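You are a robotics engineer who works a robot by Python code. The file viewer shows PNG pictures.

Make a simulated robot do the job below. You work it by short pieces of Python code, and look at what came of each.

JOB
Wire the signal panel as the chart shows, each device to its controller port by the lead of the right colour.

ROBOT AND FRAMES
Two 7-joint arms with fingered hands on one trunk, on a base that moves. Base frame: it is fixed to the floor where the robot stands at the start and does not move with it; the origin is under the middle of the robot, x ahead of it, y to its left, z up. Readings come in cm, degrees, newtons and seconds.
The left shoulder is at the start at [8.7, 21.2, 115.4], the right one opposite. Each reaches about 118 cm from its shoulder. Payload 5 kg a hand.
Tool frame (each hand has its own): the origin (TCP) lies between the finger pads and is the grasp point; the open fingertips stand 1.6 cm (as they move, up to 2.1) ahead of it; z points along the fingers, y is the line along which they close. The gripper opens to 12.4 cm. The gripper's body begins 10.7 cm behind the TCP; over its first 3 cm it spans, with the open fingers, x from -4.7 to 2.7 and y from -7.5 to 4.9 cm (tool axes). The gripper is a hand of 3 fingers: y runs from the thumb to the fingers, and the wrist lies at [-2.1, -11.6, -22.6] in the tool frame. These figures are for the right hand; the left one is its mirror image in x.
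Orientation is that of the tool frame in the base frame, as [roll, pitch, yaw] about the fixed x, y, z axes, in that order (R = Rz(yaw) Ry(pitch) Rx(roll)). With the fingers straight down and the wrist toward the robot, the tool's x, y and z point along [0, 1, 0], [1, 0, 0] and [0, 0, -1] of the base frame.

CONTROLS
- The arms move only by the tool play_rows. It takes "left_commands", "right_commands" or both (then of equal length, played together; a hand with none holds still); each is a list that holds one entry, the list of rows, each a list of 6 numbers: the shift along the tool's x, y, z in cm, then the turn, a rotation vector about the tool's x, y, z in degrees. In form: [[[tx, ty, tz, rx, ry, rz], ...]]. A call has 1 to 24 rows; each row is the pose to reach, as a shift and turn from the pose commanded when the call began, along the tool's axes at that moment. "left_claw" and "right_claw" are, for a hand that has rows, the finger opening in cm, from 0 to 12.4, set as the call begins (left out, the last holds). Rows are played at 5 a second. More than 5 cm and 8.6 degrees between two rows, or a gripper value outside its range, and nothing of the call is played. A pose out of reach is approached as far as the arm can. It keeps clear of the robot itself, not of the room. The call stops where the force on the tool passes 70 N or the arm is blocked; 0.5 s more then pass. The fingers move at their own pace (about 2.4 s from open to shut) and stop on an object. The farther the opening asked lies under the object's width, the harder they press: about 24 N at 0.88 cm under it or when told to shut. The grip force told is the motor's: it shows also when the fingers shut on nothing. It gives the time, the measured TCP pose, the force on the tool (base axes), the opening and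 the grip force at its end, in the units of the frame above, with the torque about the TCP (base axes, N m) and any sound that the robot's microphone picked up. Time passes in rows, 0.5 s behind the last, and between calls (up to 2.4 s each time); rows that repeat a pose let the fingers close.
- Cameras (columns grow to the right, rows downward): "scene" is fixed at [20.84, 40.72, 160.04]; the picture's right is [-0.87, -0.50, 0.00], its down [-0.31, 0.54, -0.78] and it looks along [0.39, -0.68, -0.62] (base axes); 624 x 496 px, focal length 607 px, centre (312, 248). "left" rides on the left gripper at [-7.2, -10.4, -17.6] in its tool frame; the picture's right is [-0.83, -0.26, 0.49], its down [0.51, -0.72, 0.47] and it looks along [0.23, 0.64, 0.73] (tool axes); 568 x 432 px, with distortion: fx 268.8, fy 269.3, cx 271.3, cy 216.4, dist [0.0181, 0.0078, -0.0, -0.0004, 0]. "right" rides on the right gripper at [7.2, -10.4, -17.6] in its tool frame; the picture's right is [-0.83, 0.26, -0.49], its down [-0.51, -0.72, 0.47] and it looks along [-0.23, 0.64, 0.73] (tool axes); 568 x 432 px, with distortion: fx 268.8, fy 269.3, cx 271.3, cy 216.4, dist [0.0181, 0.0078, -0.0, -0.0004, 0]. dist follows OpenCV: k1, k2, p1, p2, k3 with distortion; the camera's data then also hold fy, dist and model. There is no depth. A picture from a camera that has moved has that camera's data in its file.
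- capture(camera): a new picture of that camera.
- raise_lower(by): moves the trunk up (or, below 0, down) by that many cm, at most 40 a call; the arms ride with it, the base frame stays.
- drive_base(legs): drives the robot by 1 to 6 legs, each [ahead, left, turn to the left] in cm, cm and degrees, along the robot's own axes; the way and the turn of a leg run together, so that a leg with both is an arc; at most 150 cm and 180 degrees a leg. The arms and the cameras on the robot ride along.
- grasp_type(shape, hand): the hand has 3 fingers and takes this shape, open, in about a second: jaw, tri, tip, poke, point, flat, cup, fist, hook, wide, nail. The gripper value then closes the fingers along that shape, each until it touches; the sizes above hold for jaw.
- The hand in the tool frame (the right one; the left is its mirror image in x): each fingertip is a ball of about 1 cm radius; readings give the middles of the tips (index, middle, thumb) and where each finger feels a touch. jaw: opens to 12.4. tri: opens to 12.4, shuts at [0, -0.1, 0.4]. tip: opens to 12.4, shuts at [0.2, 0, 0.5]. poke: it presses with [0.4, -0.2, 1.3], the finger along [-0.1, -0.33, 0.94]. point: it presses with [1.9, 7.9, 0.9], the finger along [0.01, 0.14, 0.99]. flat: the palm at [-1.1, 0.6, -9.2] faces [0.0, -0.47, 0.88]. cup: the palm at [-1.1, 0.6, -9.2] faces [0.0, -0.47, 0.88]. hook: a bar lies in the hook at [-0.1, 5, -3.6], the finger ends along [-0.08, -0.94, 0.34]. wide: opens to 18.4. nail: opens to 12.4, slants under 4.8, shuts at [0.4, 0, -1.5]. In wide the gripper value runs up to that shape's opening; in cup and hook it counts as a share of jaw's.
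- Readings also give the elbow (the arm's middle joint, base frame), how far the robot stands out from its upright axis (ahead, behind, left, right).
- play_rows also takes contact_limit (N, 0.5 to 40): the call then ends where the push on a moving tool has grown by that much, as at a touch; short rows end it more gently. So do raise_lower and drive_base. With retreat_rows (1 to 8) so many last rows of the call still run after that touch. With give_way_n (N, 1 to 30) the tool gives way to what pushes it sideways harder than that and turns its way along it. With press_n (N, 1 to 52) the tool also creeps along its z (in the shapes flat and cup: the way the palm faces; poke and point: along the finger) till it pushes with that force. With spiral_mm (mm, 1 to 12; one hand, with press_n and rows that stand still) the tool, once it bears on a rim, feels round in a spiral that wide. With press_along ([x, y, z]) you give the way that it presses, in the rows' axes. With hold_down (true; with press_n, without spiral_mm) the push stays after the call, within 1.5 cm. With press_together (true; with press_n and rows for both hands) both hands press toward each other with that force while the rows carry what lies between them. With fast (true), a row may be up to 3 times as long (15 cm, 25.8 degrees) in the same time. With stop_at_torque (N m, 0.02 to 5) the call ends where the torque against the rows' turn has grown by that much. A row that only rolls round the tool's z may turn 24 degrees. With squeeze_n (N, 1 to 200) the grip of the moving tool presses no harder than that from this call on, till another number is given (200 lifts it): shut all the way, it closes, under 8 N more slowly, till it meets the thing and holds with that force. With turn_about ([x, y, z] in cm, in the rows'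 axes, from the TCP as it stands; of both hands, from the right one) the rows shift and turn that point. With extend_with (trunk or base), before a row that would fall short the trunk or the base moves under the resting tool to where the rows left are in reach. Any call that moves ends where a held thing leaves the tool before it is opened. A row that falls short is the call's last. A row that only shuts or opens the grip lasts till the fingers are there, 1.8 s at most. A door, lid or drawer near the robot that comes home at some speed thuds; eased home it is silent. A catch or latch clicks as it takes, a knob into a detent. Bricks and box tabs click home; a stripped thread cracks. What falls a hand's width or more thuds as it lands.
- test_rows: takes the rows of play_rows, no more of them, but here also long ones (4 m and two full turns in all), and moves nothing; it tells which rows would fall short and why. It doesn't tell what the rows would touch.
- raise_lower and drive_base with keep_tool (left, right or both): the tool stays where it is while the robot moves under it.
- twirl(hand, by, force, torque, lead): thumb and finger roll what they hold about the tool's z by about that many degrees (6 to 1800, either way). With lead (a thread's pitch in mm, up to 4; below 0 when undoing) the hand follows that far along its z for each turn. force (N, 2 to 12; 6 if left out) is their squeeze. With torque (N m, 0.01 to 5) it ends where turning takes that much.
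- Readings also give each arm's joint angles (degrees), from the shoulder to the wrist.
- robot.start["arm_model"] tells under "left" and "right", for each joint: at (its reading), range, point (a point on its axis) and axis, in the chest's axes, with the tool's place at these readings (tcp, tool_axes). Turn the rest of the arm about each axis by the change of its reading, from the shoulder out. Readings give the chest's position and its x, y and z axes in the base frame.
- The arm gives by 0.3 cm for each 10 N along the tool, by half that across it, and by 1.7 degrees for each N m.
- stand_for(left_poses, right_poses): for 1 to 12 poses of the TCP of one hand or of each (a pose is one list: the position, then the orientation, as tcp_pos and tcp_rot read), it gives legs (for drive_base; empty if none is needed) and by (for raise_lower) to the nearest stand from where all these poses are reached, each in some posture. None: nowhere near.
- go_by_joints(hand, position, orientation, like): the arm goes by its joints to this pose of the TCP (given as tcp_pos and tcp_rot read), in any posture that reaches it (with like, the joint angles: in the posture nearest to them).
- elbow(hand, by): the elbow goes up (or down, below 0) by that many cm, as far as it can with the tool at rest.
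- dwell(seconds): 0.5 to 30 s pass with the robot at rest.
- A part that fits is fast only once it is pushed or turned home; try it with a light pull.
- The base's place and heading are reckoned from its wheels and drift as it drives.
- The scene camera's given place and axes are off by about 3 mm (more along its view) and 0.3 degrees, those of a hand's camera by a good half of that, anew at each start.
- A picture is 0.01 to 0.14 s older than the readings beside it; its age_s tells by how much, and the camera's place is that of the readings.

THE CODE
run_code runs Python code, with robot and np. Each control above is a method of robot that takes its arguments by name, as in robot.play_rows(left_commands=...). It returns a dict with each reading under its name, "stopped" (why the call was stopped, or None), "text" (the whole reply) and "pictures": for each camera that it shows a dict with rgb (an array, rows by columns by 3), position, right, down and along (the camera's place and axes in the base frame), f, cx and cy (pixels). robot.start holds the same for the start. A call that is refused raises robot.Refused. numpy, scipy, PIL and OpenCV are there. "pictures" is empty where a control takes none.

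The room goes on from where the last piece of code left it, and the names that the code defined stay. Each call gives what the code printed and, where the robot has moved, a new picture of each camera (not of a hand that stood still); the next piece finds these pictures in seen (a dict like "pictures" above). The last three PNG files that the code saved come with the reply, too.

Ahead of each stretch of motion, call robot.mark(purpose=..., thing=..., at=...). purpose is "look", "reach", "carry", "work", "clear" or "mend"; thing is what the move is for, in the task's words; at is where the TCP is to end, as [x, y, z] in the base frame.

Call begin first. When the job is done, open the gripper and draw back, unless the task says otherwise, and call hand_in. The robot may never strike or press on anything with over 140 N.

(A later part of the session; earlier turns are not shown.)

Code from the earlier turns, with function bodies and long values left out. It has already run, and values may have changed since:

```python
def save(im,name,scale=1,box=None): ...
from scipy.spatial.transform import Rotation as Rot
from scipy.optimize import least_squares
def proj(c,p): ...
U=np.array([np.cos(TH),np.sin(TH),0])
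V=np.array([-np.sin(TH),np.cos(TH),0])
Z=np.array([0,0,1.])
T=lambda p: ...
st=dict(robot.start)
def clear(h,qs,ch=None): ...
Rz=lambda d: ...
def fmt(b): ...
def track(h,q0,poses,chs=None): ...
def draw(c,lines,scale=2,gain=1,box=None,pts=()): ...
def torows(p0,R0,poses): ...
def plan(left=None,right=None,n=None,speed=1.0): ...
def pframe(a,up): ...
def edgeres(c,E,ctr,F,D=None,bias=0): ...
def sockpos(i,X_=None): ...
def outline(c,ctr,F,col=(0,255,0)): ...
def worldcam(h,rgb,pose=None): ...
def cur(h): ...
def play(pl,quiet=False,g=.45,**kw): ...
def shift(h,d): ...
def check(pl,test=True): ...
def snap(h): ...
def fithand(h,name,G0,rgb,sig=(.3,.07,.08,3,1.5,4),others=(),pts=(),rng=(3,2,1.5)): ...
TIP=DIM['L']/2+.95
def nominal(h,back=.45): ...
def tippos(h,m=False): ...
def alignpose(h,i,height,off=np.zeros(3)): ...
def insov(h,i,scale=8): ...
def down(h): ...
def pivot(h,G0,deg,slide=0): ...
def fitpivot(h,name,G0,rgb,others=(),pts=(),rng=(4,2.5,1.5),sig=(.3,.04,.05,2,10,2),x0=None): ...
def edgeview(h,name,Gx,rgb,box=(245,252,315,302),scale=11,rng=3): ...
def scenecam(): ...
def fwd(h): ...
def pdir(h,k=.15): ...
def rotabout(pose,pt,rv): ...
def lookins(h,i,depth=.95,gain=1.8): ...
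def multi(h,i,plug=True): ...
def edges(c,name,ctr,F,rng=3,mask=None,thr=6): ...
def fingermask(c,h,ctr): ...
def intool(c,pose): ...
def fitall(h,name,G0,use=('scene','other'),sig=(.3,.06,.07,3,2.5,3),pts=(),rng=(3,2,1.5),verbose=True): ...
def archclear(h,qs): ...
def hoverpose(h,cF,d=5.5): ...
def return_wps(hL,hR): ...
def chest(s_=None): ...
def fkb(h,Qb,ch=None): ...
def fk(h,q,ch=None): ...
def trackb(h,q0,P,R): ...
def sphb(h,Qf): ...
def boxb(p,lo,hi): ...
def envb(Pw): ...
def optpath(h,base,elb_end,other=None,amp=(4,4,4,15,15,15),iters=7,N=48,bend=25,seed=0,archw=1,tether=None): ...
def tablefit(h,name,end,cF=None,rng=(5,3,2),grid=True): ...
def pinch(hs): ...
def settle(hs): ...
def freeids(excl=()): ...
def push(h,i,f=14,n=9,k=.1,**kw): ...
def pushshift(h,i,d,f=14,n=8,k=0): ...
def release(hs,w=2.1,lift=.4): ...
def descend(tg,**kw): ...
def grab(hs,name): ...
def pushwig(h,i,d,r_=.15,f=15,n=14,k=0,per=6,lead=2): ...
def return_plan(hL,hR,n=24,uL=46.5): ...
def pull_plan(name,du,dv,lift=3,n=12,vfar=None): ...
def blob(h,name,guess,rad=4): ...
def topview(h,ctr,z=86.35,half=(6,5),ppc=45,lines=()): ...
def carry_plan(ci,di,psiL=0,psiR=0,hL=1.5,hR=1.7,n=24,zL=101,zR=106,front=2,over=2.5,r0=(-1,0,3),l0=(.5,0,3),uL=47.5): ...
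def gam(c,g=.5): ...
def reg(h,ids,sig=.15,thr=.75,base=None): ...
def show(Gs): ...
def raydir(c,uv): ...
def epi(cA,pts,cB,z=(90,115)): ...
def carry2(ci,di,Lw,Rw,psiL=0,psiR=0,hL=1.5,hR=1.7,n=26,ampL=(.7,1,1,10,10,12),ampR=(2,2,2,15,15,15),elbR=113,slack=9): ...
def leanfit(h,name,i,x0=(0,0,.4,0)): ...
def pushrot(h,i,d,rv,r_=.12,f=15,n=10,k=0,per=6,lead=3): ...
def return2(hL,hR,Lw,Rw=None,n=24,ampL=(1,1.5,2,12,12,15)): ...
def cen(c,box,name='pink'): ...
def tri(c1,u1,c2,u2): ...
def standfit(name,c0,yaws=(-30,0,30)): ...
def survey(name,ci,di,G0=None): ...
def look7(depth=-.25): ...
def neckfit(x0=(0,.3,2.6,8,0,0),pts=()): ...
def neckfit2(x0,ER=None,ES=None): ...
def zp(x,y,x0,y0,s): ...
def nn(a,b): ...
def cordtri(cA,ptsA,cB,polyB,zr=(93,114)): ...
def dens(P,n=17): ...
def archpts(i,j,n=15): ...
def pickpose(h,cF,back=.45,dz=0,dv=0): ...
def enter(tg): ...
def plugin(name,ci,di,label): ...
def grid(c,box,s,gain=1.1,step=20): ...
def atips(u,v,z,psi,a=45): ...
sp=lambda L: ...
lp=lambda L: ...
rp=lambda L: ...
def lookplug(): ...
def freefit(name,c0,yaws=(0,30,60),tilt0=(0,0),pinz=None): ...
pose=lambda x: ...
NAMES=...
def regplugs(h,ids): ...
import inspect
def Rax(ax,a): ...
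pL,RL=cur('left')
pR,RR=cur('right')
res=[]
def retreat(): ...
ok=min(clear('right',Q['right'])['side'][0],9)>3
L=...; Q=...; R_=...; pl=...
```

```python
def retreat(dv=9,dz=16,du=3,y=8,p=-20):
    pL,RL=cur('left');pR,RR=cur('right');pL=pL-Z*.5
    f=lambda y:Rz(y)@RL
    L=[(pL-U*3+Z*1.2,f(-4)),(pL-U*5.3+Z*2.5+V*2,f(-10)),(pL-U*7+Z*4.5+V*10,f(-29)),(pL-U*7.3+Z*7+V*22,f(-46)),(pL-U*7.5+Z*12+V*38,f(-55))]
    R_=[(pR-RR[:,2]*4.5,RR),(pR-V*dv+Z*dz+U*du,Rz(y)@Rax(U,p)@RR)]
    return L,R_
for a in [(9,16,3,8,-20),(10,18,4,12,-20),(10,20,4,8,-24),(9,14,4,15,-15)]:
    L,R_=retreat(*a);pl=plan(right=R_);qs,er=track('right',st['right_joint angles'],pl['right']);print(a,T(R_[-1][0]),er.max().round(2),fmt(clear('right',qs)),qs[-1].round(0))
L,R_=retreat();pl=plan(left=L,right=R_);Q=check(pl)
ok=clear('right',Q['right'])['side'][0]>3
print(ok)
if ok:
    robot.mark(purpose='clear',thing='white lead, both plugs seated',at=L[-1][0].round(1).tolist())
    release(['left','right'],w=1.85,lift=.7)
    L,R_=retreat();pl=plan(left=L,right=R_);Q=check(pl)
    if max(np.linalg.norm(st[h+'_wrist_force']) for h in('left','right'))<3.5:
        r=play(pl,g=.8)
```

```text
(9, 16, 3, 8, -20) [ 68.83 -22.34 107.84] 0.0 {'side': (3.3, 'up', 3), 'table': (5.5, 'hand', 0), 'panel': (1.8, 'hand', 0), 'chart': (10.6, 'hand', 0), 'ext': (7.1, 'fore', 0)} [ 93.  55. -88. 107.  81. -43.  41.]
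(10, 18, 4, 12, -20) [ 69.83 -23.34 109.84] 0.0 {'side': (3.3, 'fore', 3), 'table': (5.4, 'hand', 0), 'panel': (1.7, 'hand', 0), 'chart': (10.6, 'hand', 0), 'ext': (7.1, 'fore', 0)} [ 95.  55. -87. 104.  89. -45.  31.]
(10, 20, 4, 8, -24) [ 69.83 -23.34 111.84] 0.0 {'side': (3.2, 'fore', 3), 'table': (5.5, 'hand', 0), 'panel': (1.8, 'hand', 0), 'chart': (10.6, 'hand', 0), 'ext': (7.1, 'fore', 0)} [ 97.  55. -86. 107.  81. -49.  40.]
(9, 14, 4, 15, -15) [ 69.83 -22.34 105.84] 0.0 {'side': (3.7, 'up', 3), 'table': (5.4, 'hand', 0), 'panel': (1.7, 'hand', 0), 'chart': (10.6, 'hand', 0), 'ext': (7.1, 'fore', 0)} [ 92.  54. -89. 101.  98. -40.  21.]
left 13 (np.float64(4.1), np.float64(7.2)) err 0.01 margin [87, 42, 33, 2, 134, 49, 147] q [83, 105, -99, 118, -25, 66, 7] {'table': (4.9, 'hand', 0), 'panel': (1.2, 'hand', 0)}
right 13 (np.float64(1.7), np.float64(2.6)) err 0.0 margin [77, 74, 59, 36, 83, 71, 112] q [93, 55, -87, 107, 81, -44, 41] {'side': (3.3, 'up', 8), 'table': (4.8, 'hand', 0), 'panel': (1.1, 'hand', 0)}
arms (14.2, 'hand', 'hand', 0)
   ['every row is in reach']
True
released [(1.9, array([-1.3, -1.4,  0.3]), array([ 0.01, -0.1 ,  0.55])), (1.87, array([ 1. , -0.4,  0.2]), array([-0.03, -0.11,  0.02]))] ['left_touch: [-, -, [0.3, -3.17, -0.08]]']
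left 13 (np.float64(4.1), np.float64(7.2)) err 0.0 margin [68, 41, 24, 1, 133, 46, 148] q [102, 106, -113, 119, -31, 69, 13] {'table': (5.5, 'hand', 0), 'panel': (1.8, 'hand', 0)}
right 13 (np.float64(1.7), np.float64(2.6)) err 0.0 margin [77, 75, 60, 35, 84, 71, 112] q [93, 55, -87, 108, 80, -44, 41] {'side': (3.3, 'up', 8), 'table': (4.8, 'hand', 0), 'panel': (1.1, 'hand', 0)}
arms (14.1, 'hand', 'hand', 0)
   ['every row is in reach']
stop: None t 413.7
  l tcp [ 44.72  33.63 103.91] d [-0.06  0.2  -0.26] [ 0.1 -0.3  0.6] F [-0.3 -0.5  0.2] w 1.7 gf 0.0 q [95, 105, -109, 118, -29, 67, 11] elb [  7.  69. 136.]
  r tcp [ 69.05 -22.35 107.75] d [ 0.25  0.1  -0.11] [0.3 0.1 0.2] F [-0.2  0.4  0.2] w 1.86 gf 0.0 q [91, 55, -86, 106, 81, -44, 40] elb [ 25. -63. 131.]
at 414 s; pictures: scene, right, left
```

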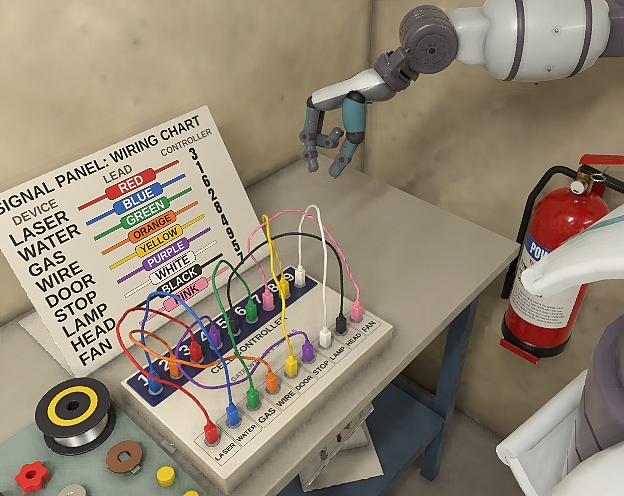

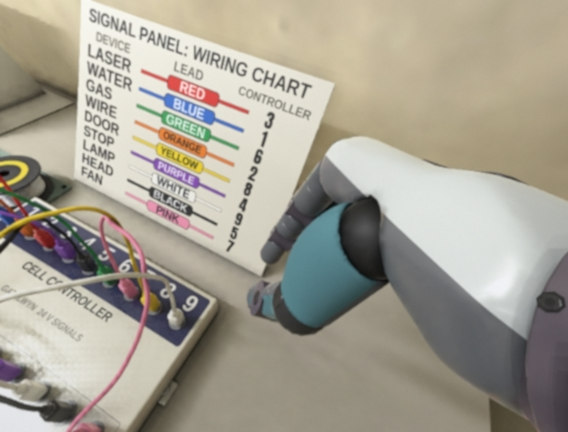

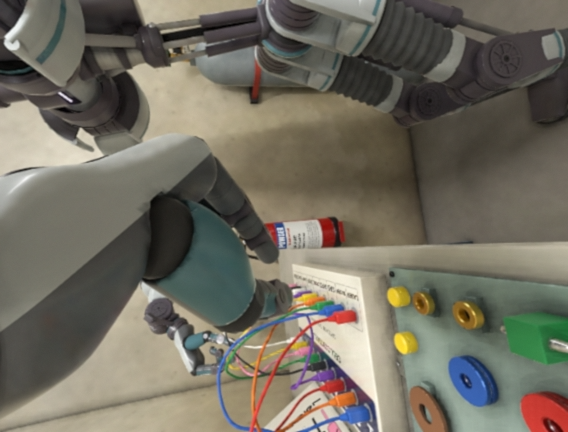

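```python
c=scenecam();upF=pframe(-Z,-U)
save(c['rgb'],'a.png',4,(60,130,410,480))
rows=[]
for rr in (range(9),range(9,18)):
    a=[];b=[]
    for i in rr:
        uv=proj(c,sockpos(i)+Z*1.6);bx=(uv[0]-11,uv[1]-16,uv[0]+11,uv[1]+16)
        a.append(draw(c,outline(c,sockpos(i)+Z*1.4,upF),9,1.2,bx)[:279,:189]);b.append(draw(c,[],9,1.2,bx)[:279,:189])
    rows+= [np.hstack(a),np.hstack(b)]
save(np.vstack(rows),'b.png')
print(NAMES)
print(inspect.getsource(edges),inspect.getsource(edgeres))
```

```text
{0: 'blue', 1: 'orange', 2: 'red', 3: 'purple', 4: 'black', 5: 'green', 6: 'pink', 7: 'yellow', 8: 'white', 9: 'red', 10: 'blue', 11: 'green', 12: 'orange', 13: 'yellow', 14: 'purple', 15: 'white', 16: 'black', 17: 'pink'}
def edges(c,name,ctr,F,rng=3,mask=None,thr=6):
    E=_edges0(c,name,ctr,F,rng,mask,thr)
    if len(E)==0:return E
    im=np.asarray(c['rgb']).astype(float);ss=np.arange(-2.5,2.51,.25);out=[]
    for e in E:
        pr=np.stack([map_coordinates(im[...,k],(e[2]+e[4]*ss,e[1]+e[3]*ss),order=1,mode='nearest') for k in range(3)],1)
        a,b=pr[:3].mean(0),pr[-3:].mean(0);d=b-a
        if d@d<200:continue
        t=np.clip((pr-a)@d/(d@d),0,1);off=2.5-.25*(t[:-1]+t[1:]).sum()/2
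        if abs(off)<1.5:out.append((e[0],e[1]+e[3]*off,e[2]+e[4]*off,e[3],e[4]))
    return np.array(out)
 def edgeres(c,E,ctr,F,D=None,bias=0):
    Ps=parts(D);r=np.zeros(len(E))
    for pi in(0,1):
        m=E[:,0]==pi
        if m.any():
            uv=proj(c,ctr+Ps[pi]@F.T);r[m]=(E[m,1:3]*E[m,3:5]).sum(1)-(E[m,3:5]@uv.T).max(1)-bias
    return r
at 414 s; pictures: a.png, b.png
```

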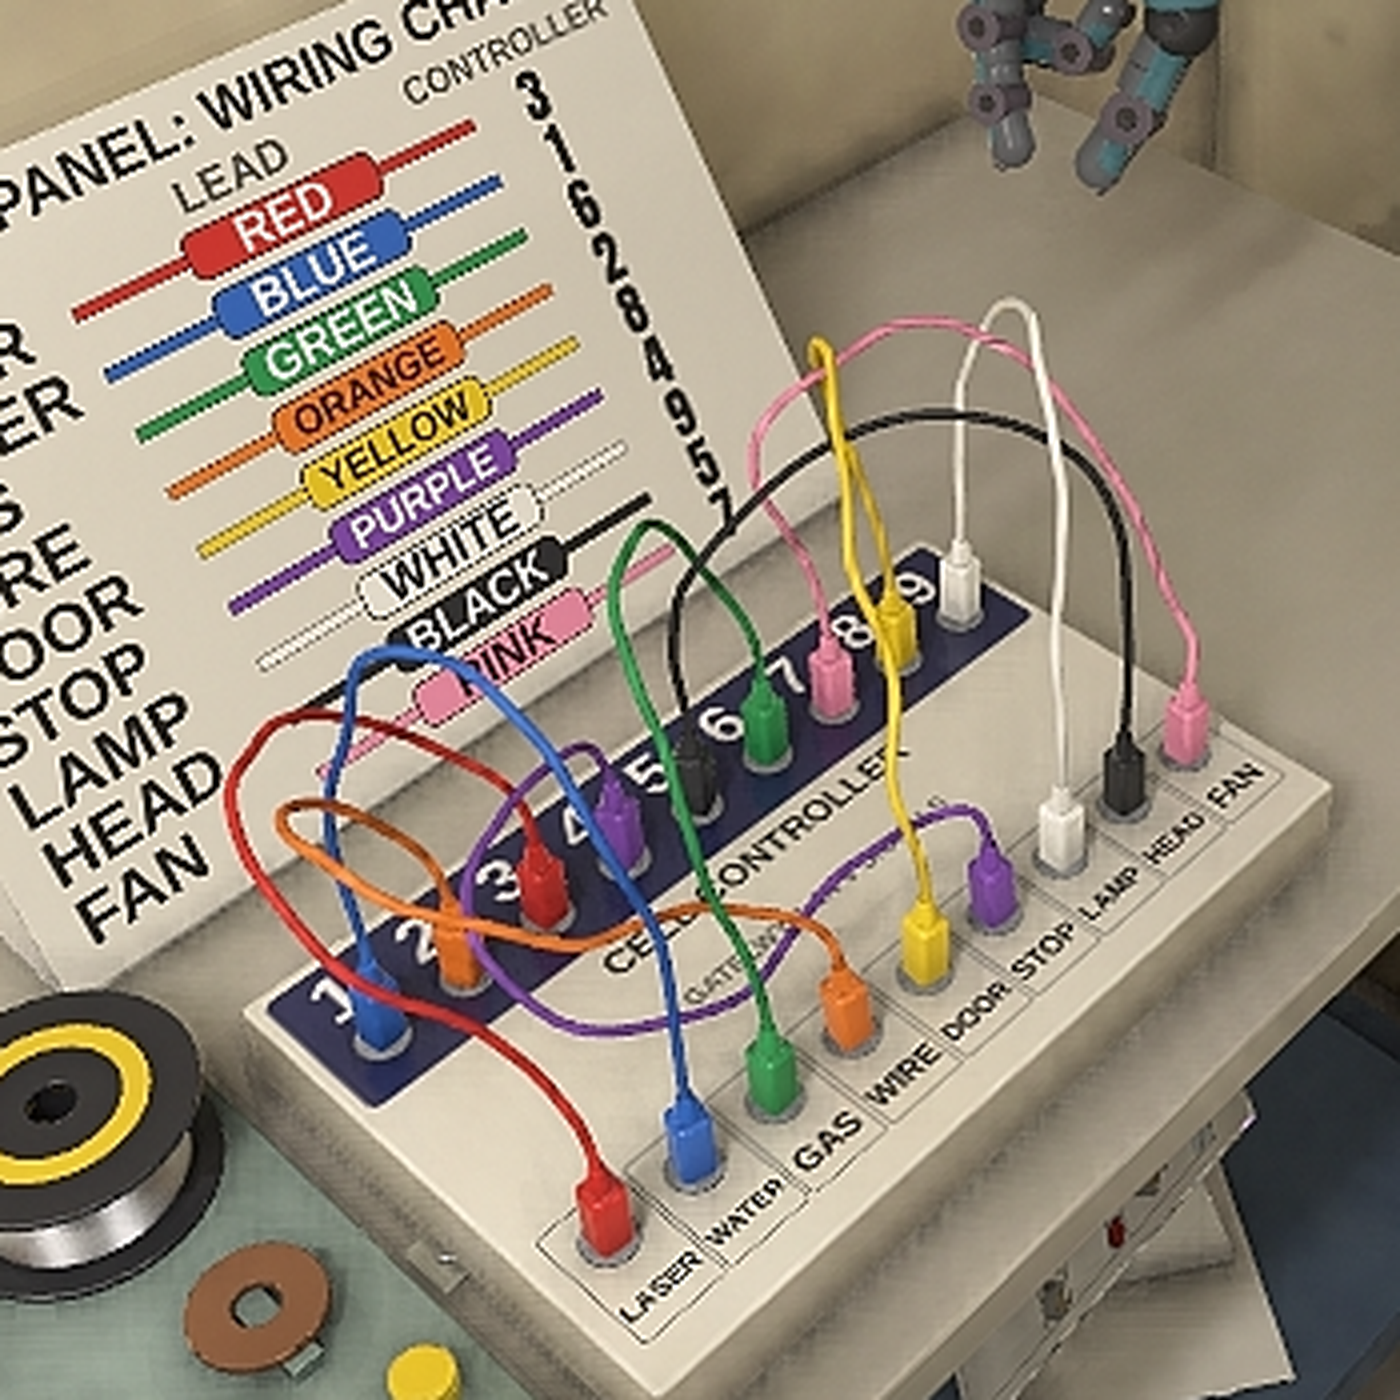

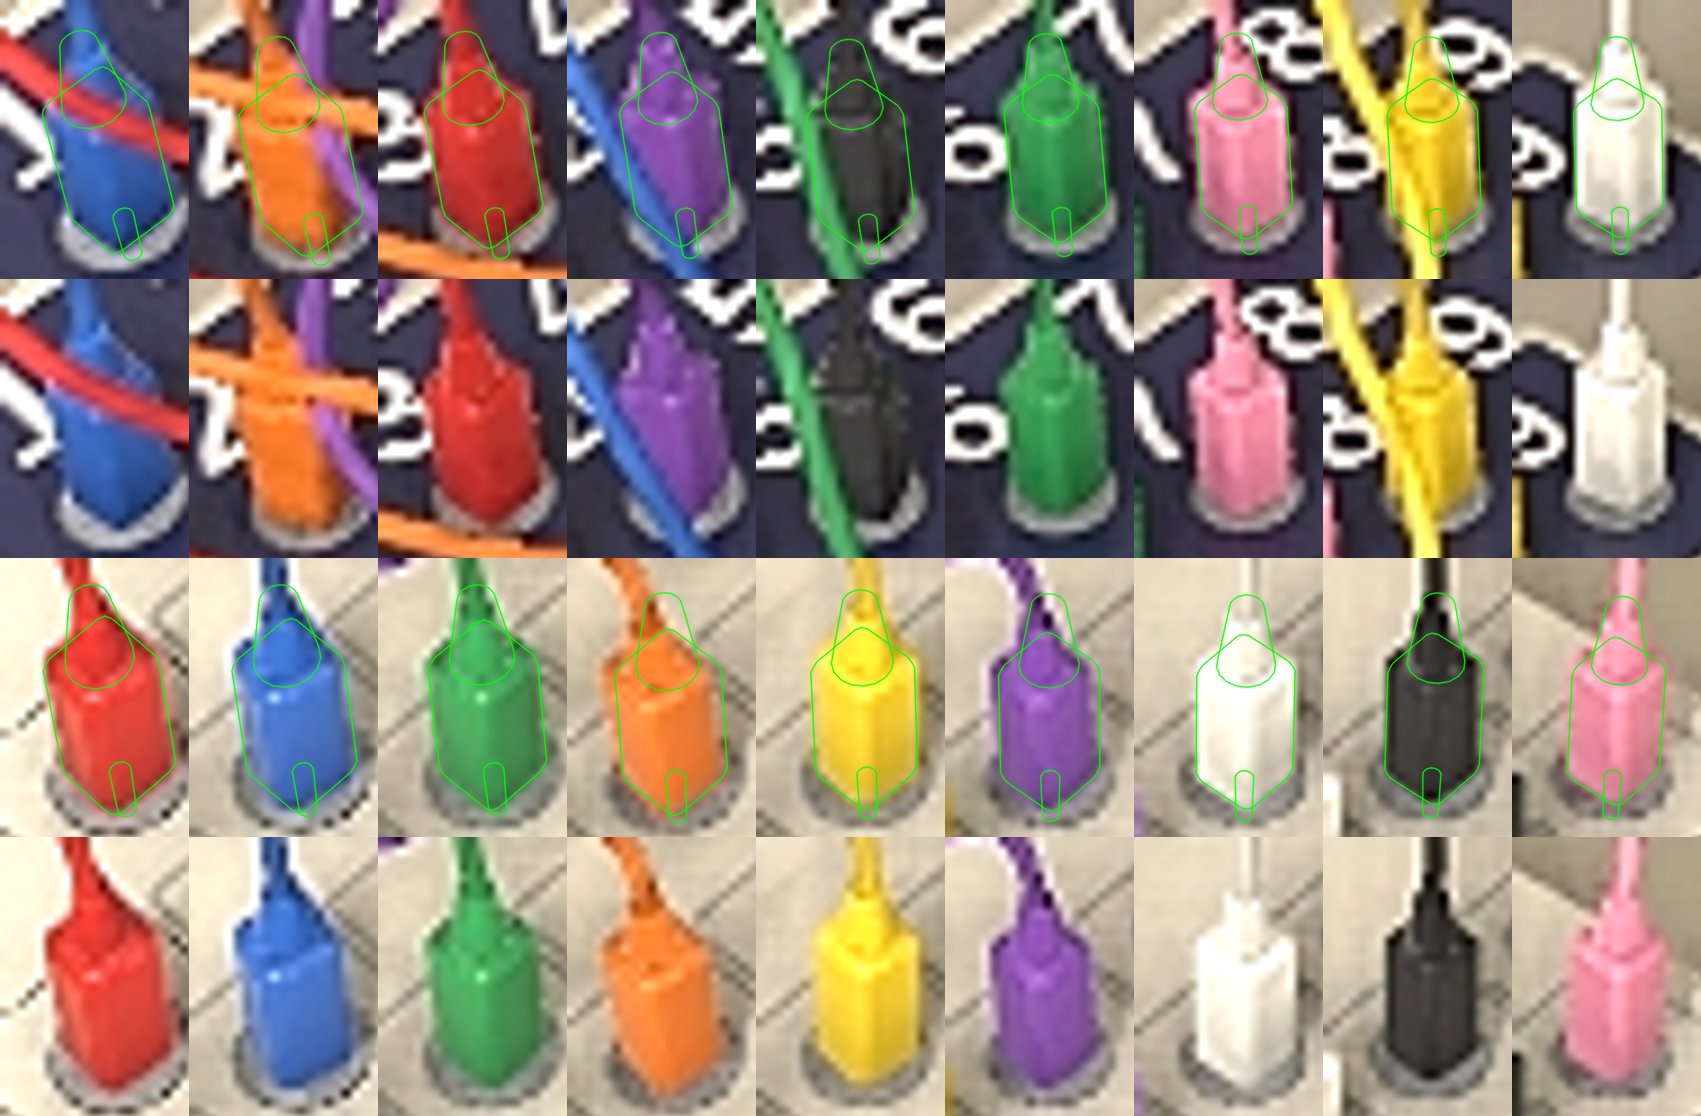

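```python
cs=scenecam();cl=worldcam('left',snap('left')['rgb']);cr=worldcam('right',snap('right')['rgb'])
def fit1(i,y0):
    F0=pframe(-Z,-U)
    def P(x):
        M=Rot.from_rotvec(np.radians(V*x[0]-U*x[1])).as_matrix();F=M@Rz(x[3])@F0
        return sockpos(i)-F[:,0]*(TIP-.95+x[2]),F
    x=np.array([0,0,0,y0],float);S_=np.array([3,5,.5,30])
    for r_ in(2.5,2,1.5):
        E=edges(cs,NAMES[i],*P(x),rng=r_,thr=4)
        if len(E)<6:return None
        def res(x):
            a=edgeres(cs,E,*P(x))/.5
            return np.r_[np.sign(a)*np.sqrt(2*np.log1p(a*a/2)),x/S_]
        f=least_squares(res,x,x_scale=S_);x=f.x
    return np.sqrt(np.mean(f.fun**2)),x,len(E)
for i in range(18):
    r_=[f for f in (fit1(i,y) for y in(-15,0,15)) if f]
    if r_:
        b=min(r_,key=lambda f:f[0]);print(i,NAMES[i],'lean u,v, proud, yaw',b[1].round(2),'rms',b[0].round(2),b[2])
s0=robot.start['pictures']['scene']['rgb']
save(np.hstack([s0,snap('scene')['rgb']]),'a.png',1.4)
o=[]
for i in range(18):o+=outline(cl,sockpos(i)+Z*1.4,upF)
save(draw(cl,[],8,1.3,(280,280,390,432)),'b.png')
save(draw(cr,[],6,1.3,(0,200,220,432)),'c.png')
```

```text
0 blue lean u,v, proud, yaw [ 0.25 -1.38 -0.03 15.64] rms 0.65 34
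1 orange lean u,v, proud, yaw [-0.2   1.69  0.04 22.44] rms 0.65 26
2 red lean u,v, proud, yaw [-0.63  1.03  0.1  12.98] rms 0.56 34
3 purple lean u,v, proud, yaw [ 1.77  0.57  0.01 17.43] rms 0.74 28
4 black lean u,v, proud, yaw [ -0.41  -1.78   0.25 -38.16] rms 0.95 22
5 green lean u,v, proud, yaw [-0.24 -0.28  0.1   6.13] rms 0.59 31
6 pink lean u,v, proud, yaw [ 1.49  0.24 -0.18  1.69] rms 0.5 28
7 yellow lean u,v, proud, yaw [1.   1.74 0.11 1.34] rms 0.65 28
8 white lean u,v, proud, yaw [ 0.67 -2.41  0.09 -3.15] rms 0.68 31
9 red lean u,v, proud, yaw [-0.9   0.45  0.04 -3.6 ] rms 0.45 34
10 blue lean u,v, proud, yaw [ -0.3   -0.35  -0.01 -16.73] rms 0.53 32
11 green lean u,v, proud, yaw [ 1.43 -1.44 -0.01 -0.2 ] rms 0.67 35
12 orange lean u,v, proud, yaw [  1.26   5.19   0.14 -10.17] rms 0.52 32
13 yellow lean u,v, proud, yaw [-1.58 -0.75  0.09 -6.28] rms 0.35 33
14 purple lean u,v, proud, yaw [ 0.77  2.94 -0.04 -3.85] rms 0.55 31
15 white lean u,v, proud, yaw [0.32 0.52 0.01 1.9 ] rms 0.61 31
16 black lean u,v, proud, yaw [ 0.18  2.33  0.07 -2.87] rms 0.58 32
17 pink lean u,v, proud, yaw [-1.76  2.51  0.06 -6.76] rms 0.59 31
at 414 s; pictures: a.png, b.png, c.png
```

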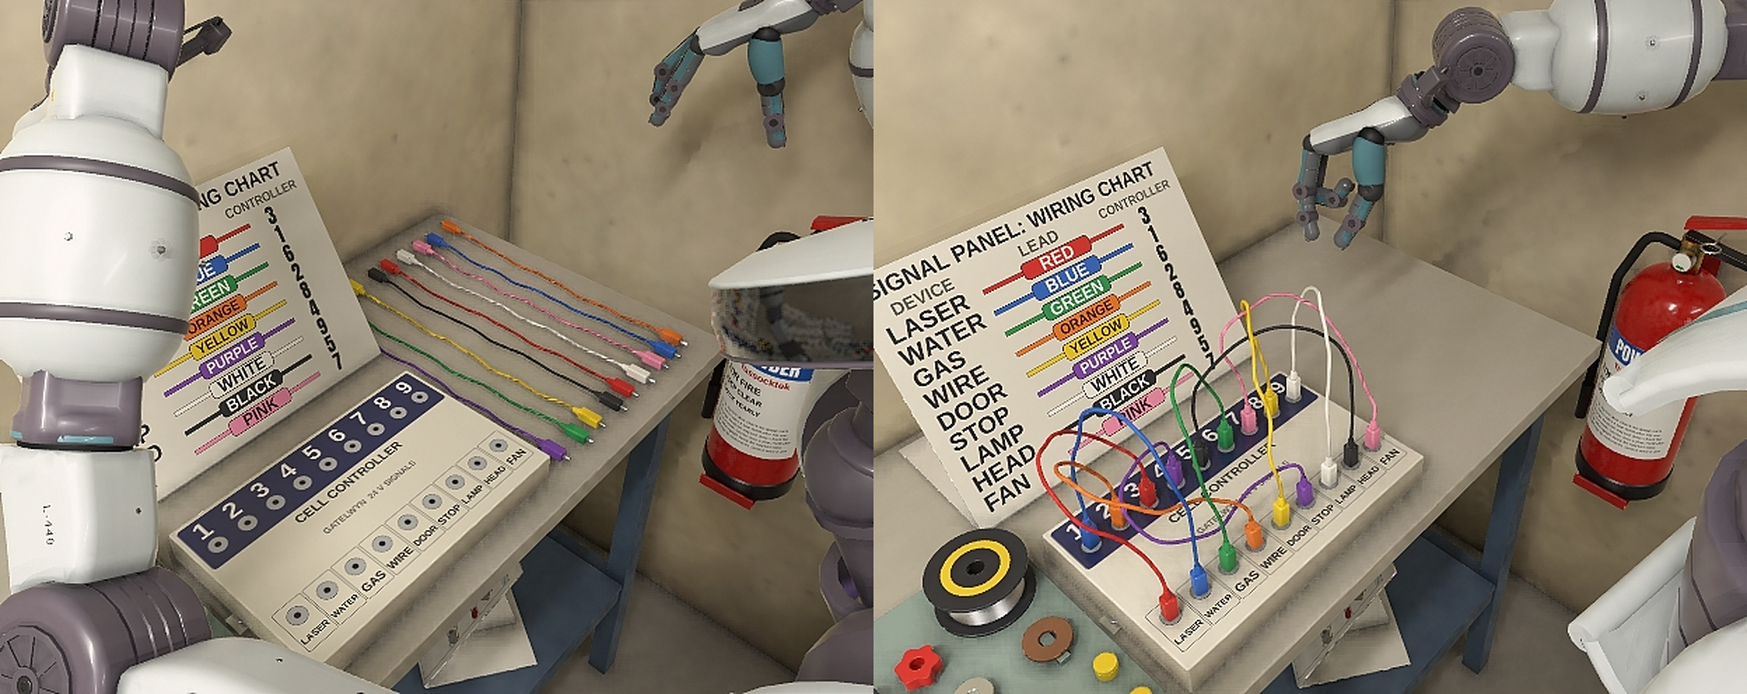

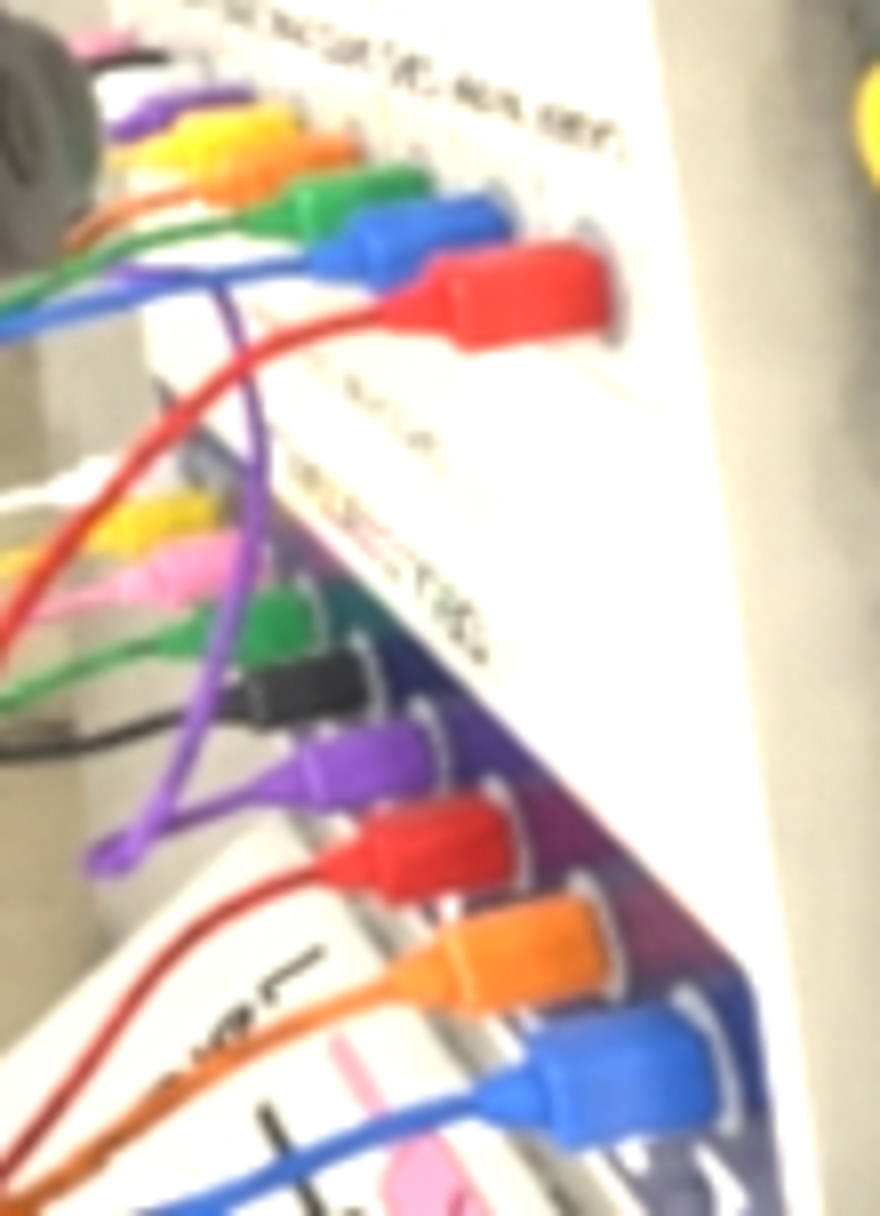

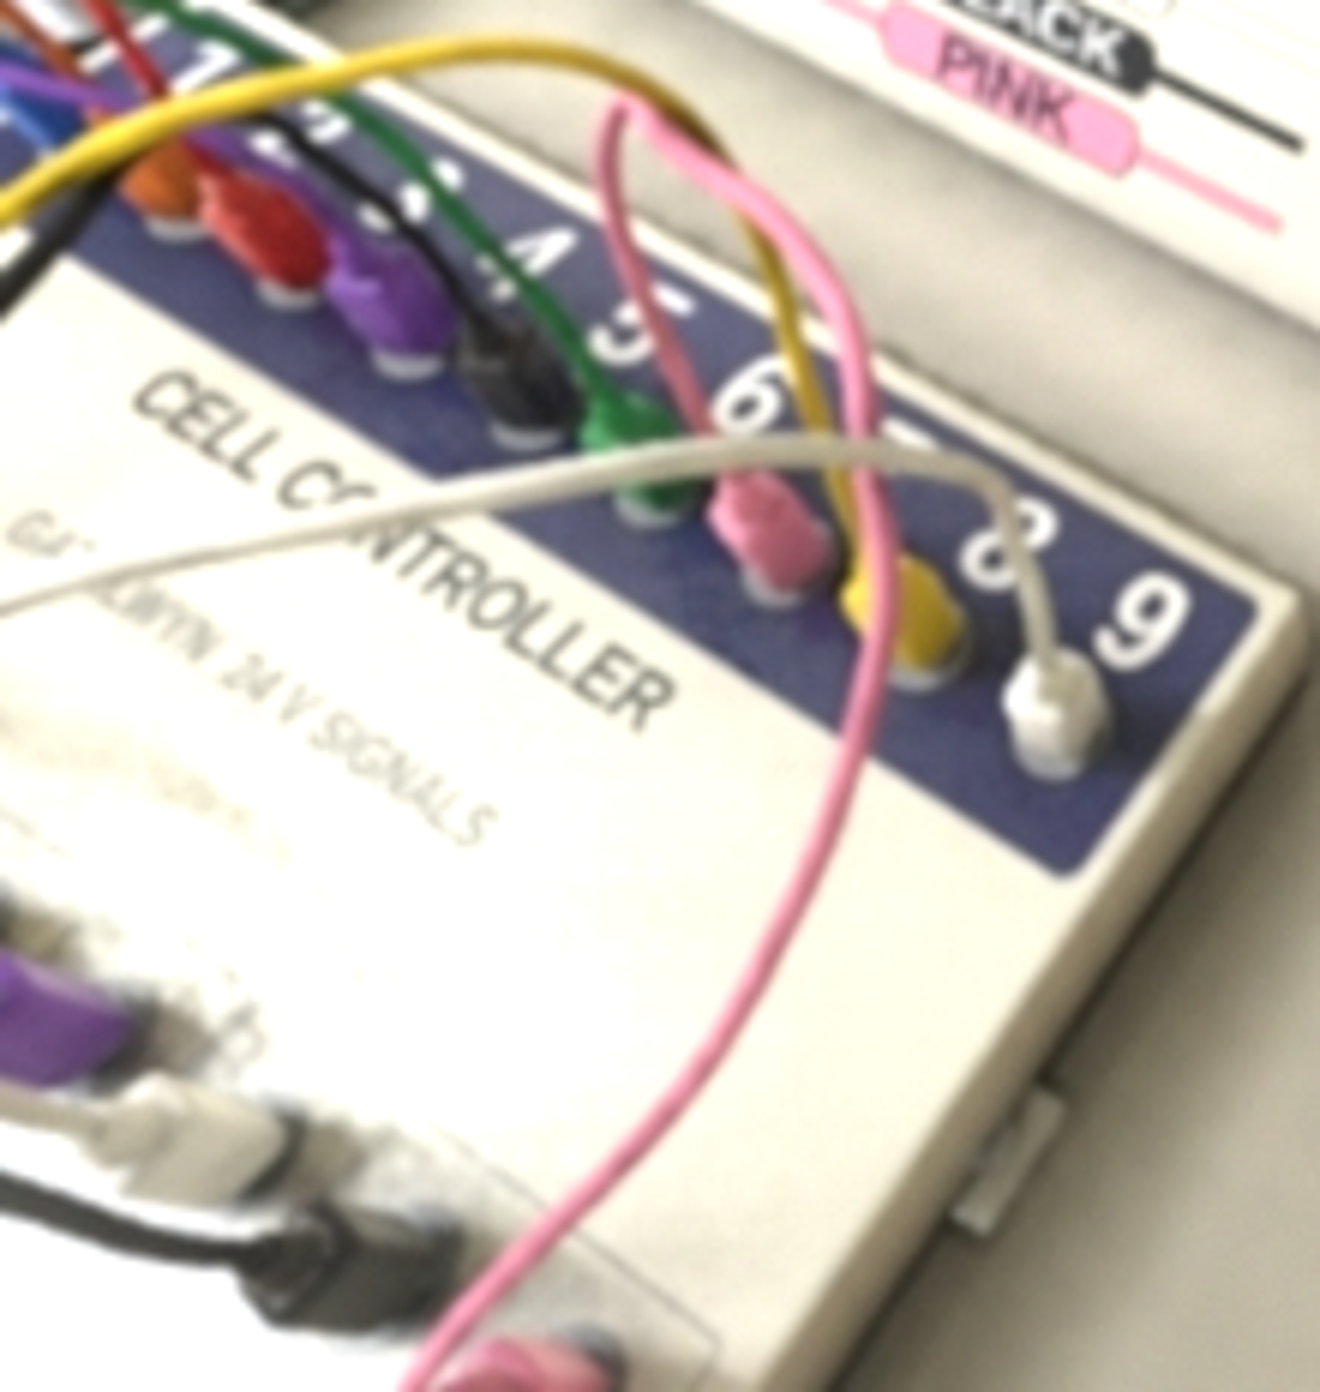

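```python
pl=plan(left=[shift('left',Z*4+V*3)],right=[shift('right',Z*5+U*.5)],n=8);check(pl)
robot.mark(purpose='clear',thing='wired signal panel',at=pl['right'][-1][0].round(1).tolist())
r=play(pl,g=.8,left_claw=10,right_claw=10)
```

```text
left 8 (np.float64(0.8), np.float64(0.0)) err 0.01 margin [73, 38, 39, 25, 135, 41, 158] q [97, 109, -104, 118, -29, 74, 14] {}
right 8 (np.float64(0.8), np.float64(0.0)) err 0.0 margin [74, 78, 61, 37, 80, 67, 132] q [96, 55, -84, 107, 84, -48, 40] {'side': (3.8, 'up', 0)}
arms (27.3, 'up', 'up', 0)
   ['every row is in reach']
stop: None t 415.6
  l tcp [ 44.58  36.66 108.06] d [-0.16  0.07  0.1 ] [ 0.  -0.1  0.1] F [ 0.1 -0.1  0. ] w 9.97 gf 0.0 q [95, 108, -104, 117, -28, 73, 14] elb [  5.  69. 136.]
  r tcp [ 69.43 -22.33 112.89] d [-0.07  0.04  0.12] [0.1 0.  0. ] F [-0.3 -0.3 -0.1] w 10.18 gf 0.0 q [94, 54, -84, 106, 84, -48, 39] elb [ 25. -62. 132.]
at 416 s; pictures: scene, right, left
```

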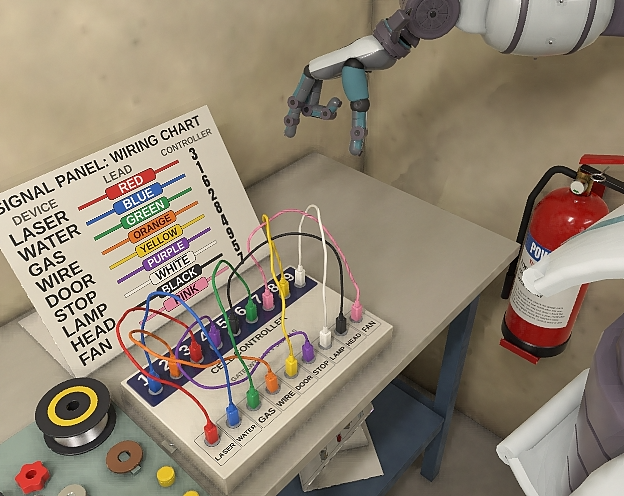

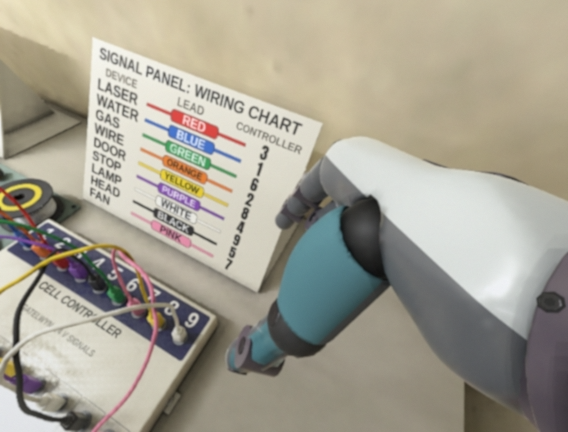

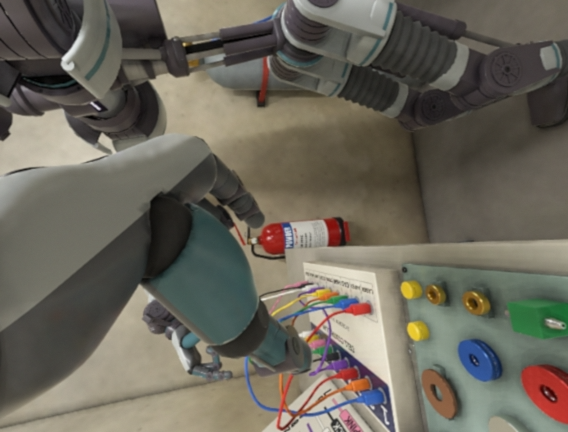

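Request:
hand_in()

```text
Handed in.
```

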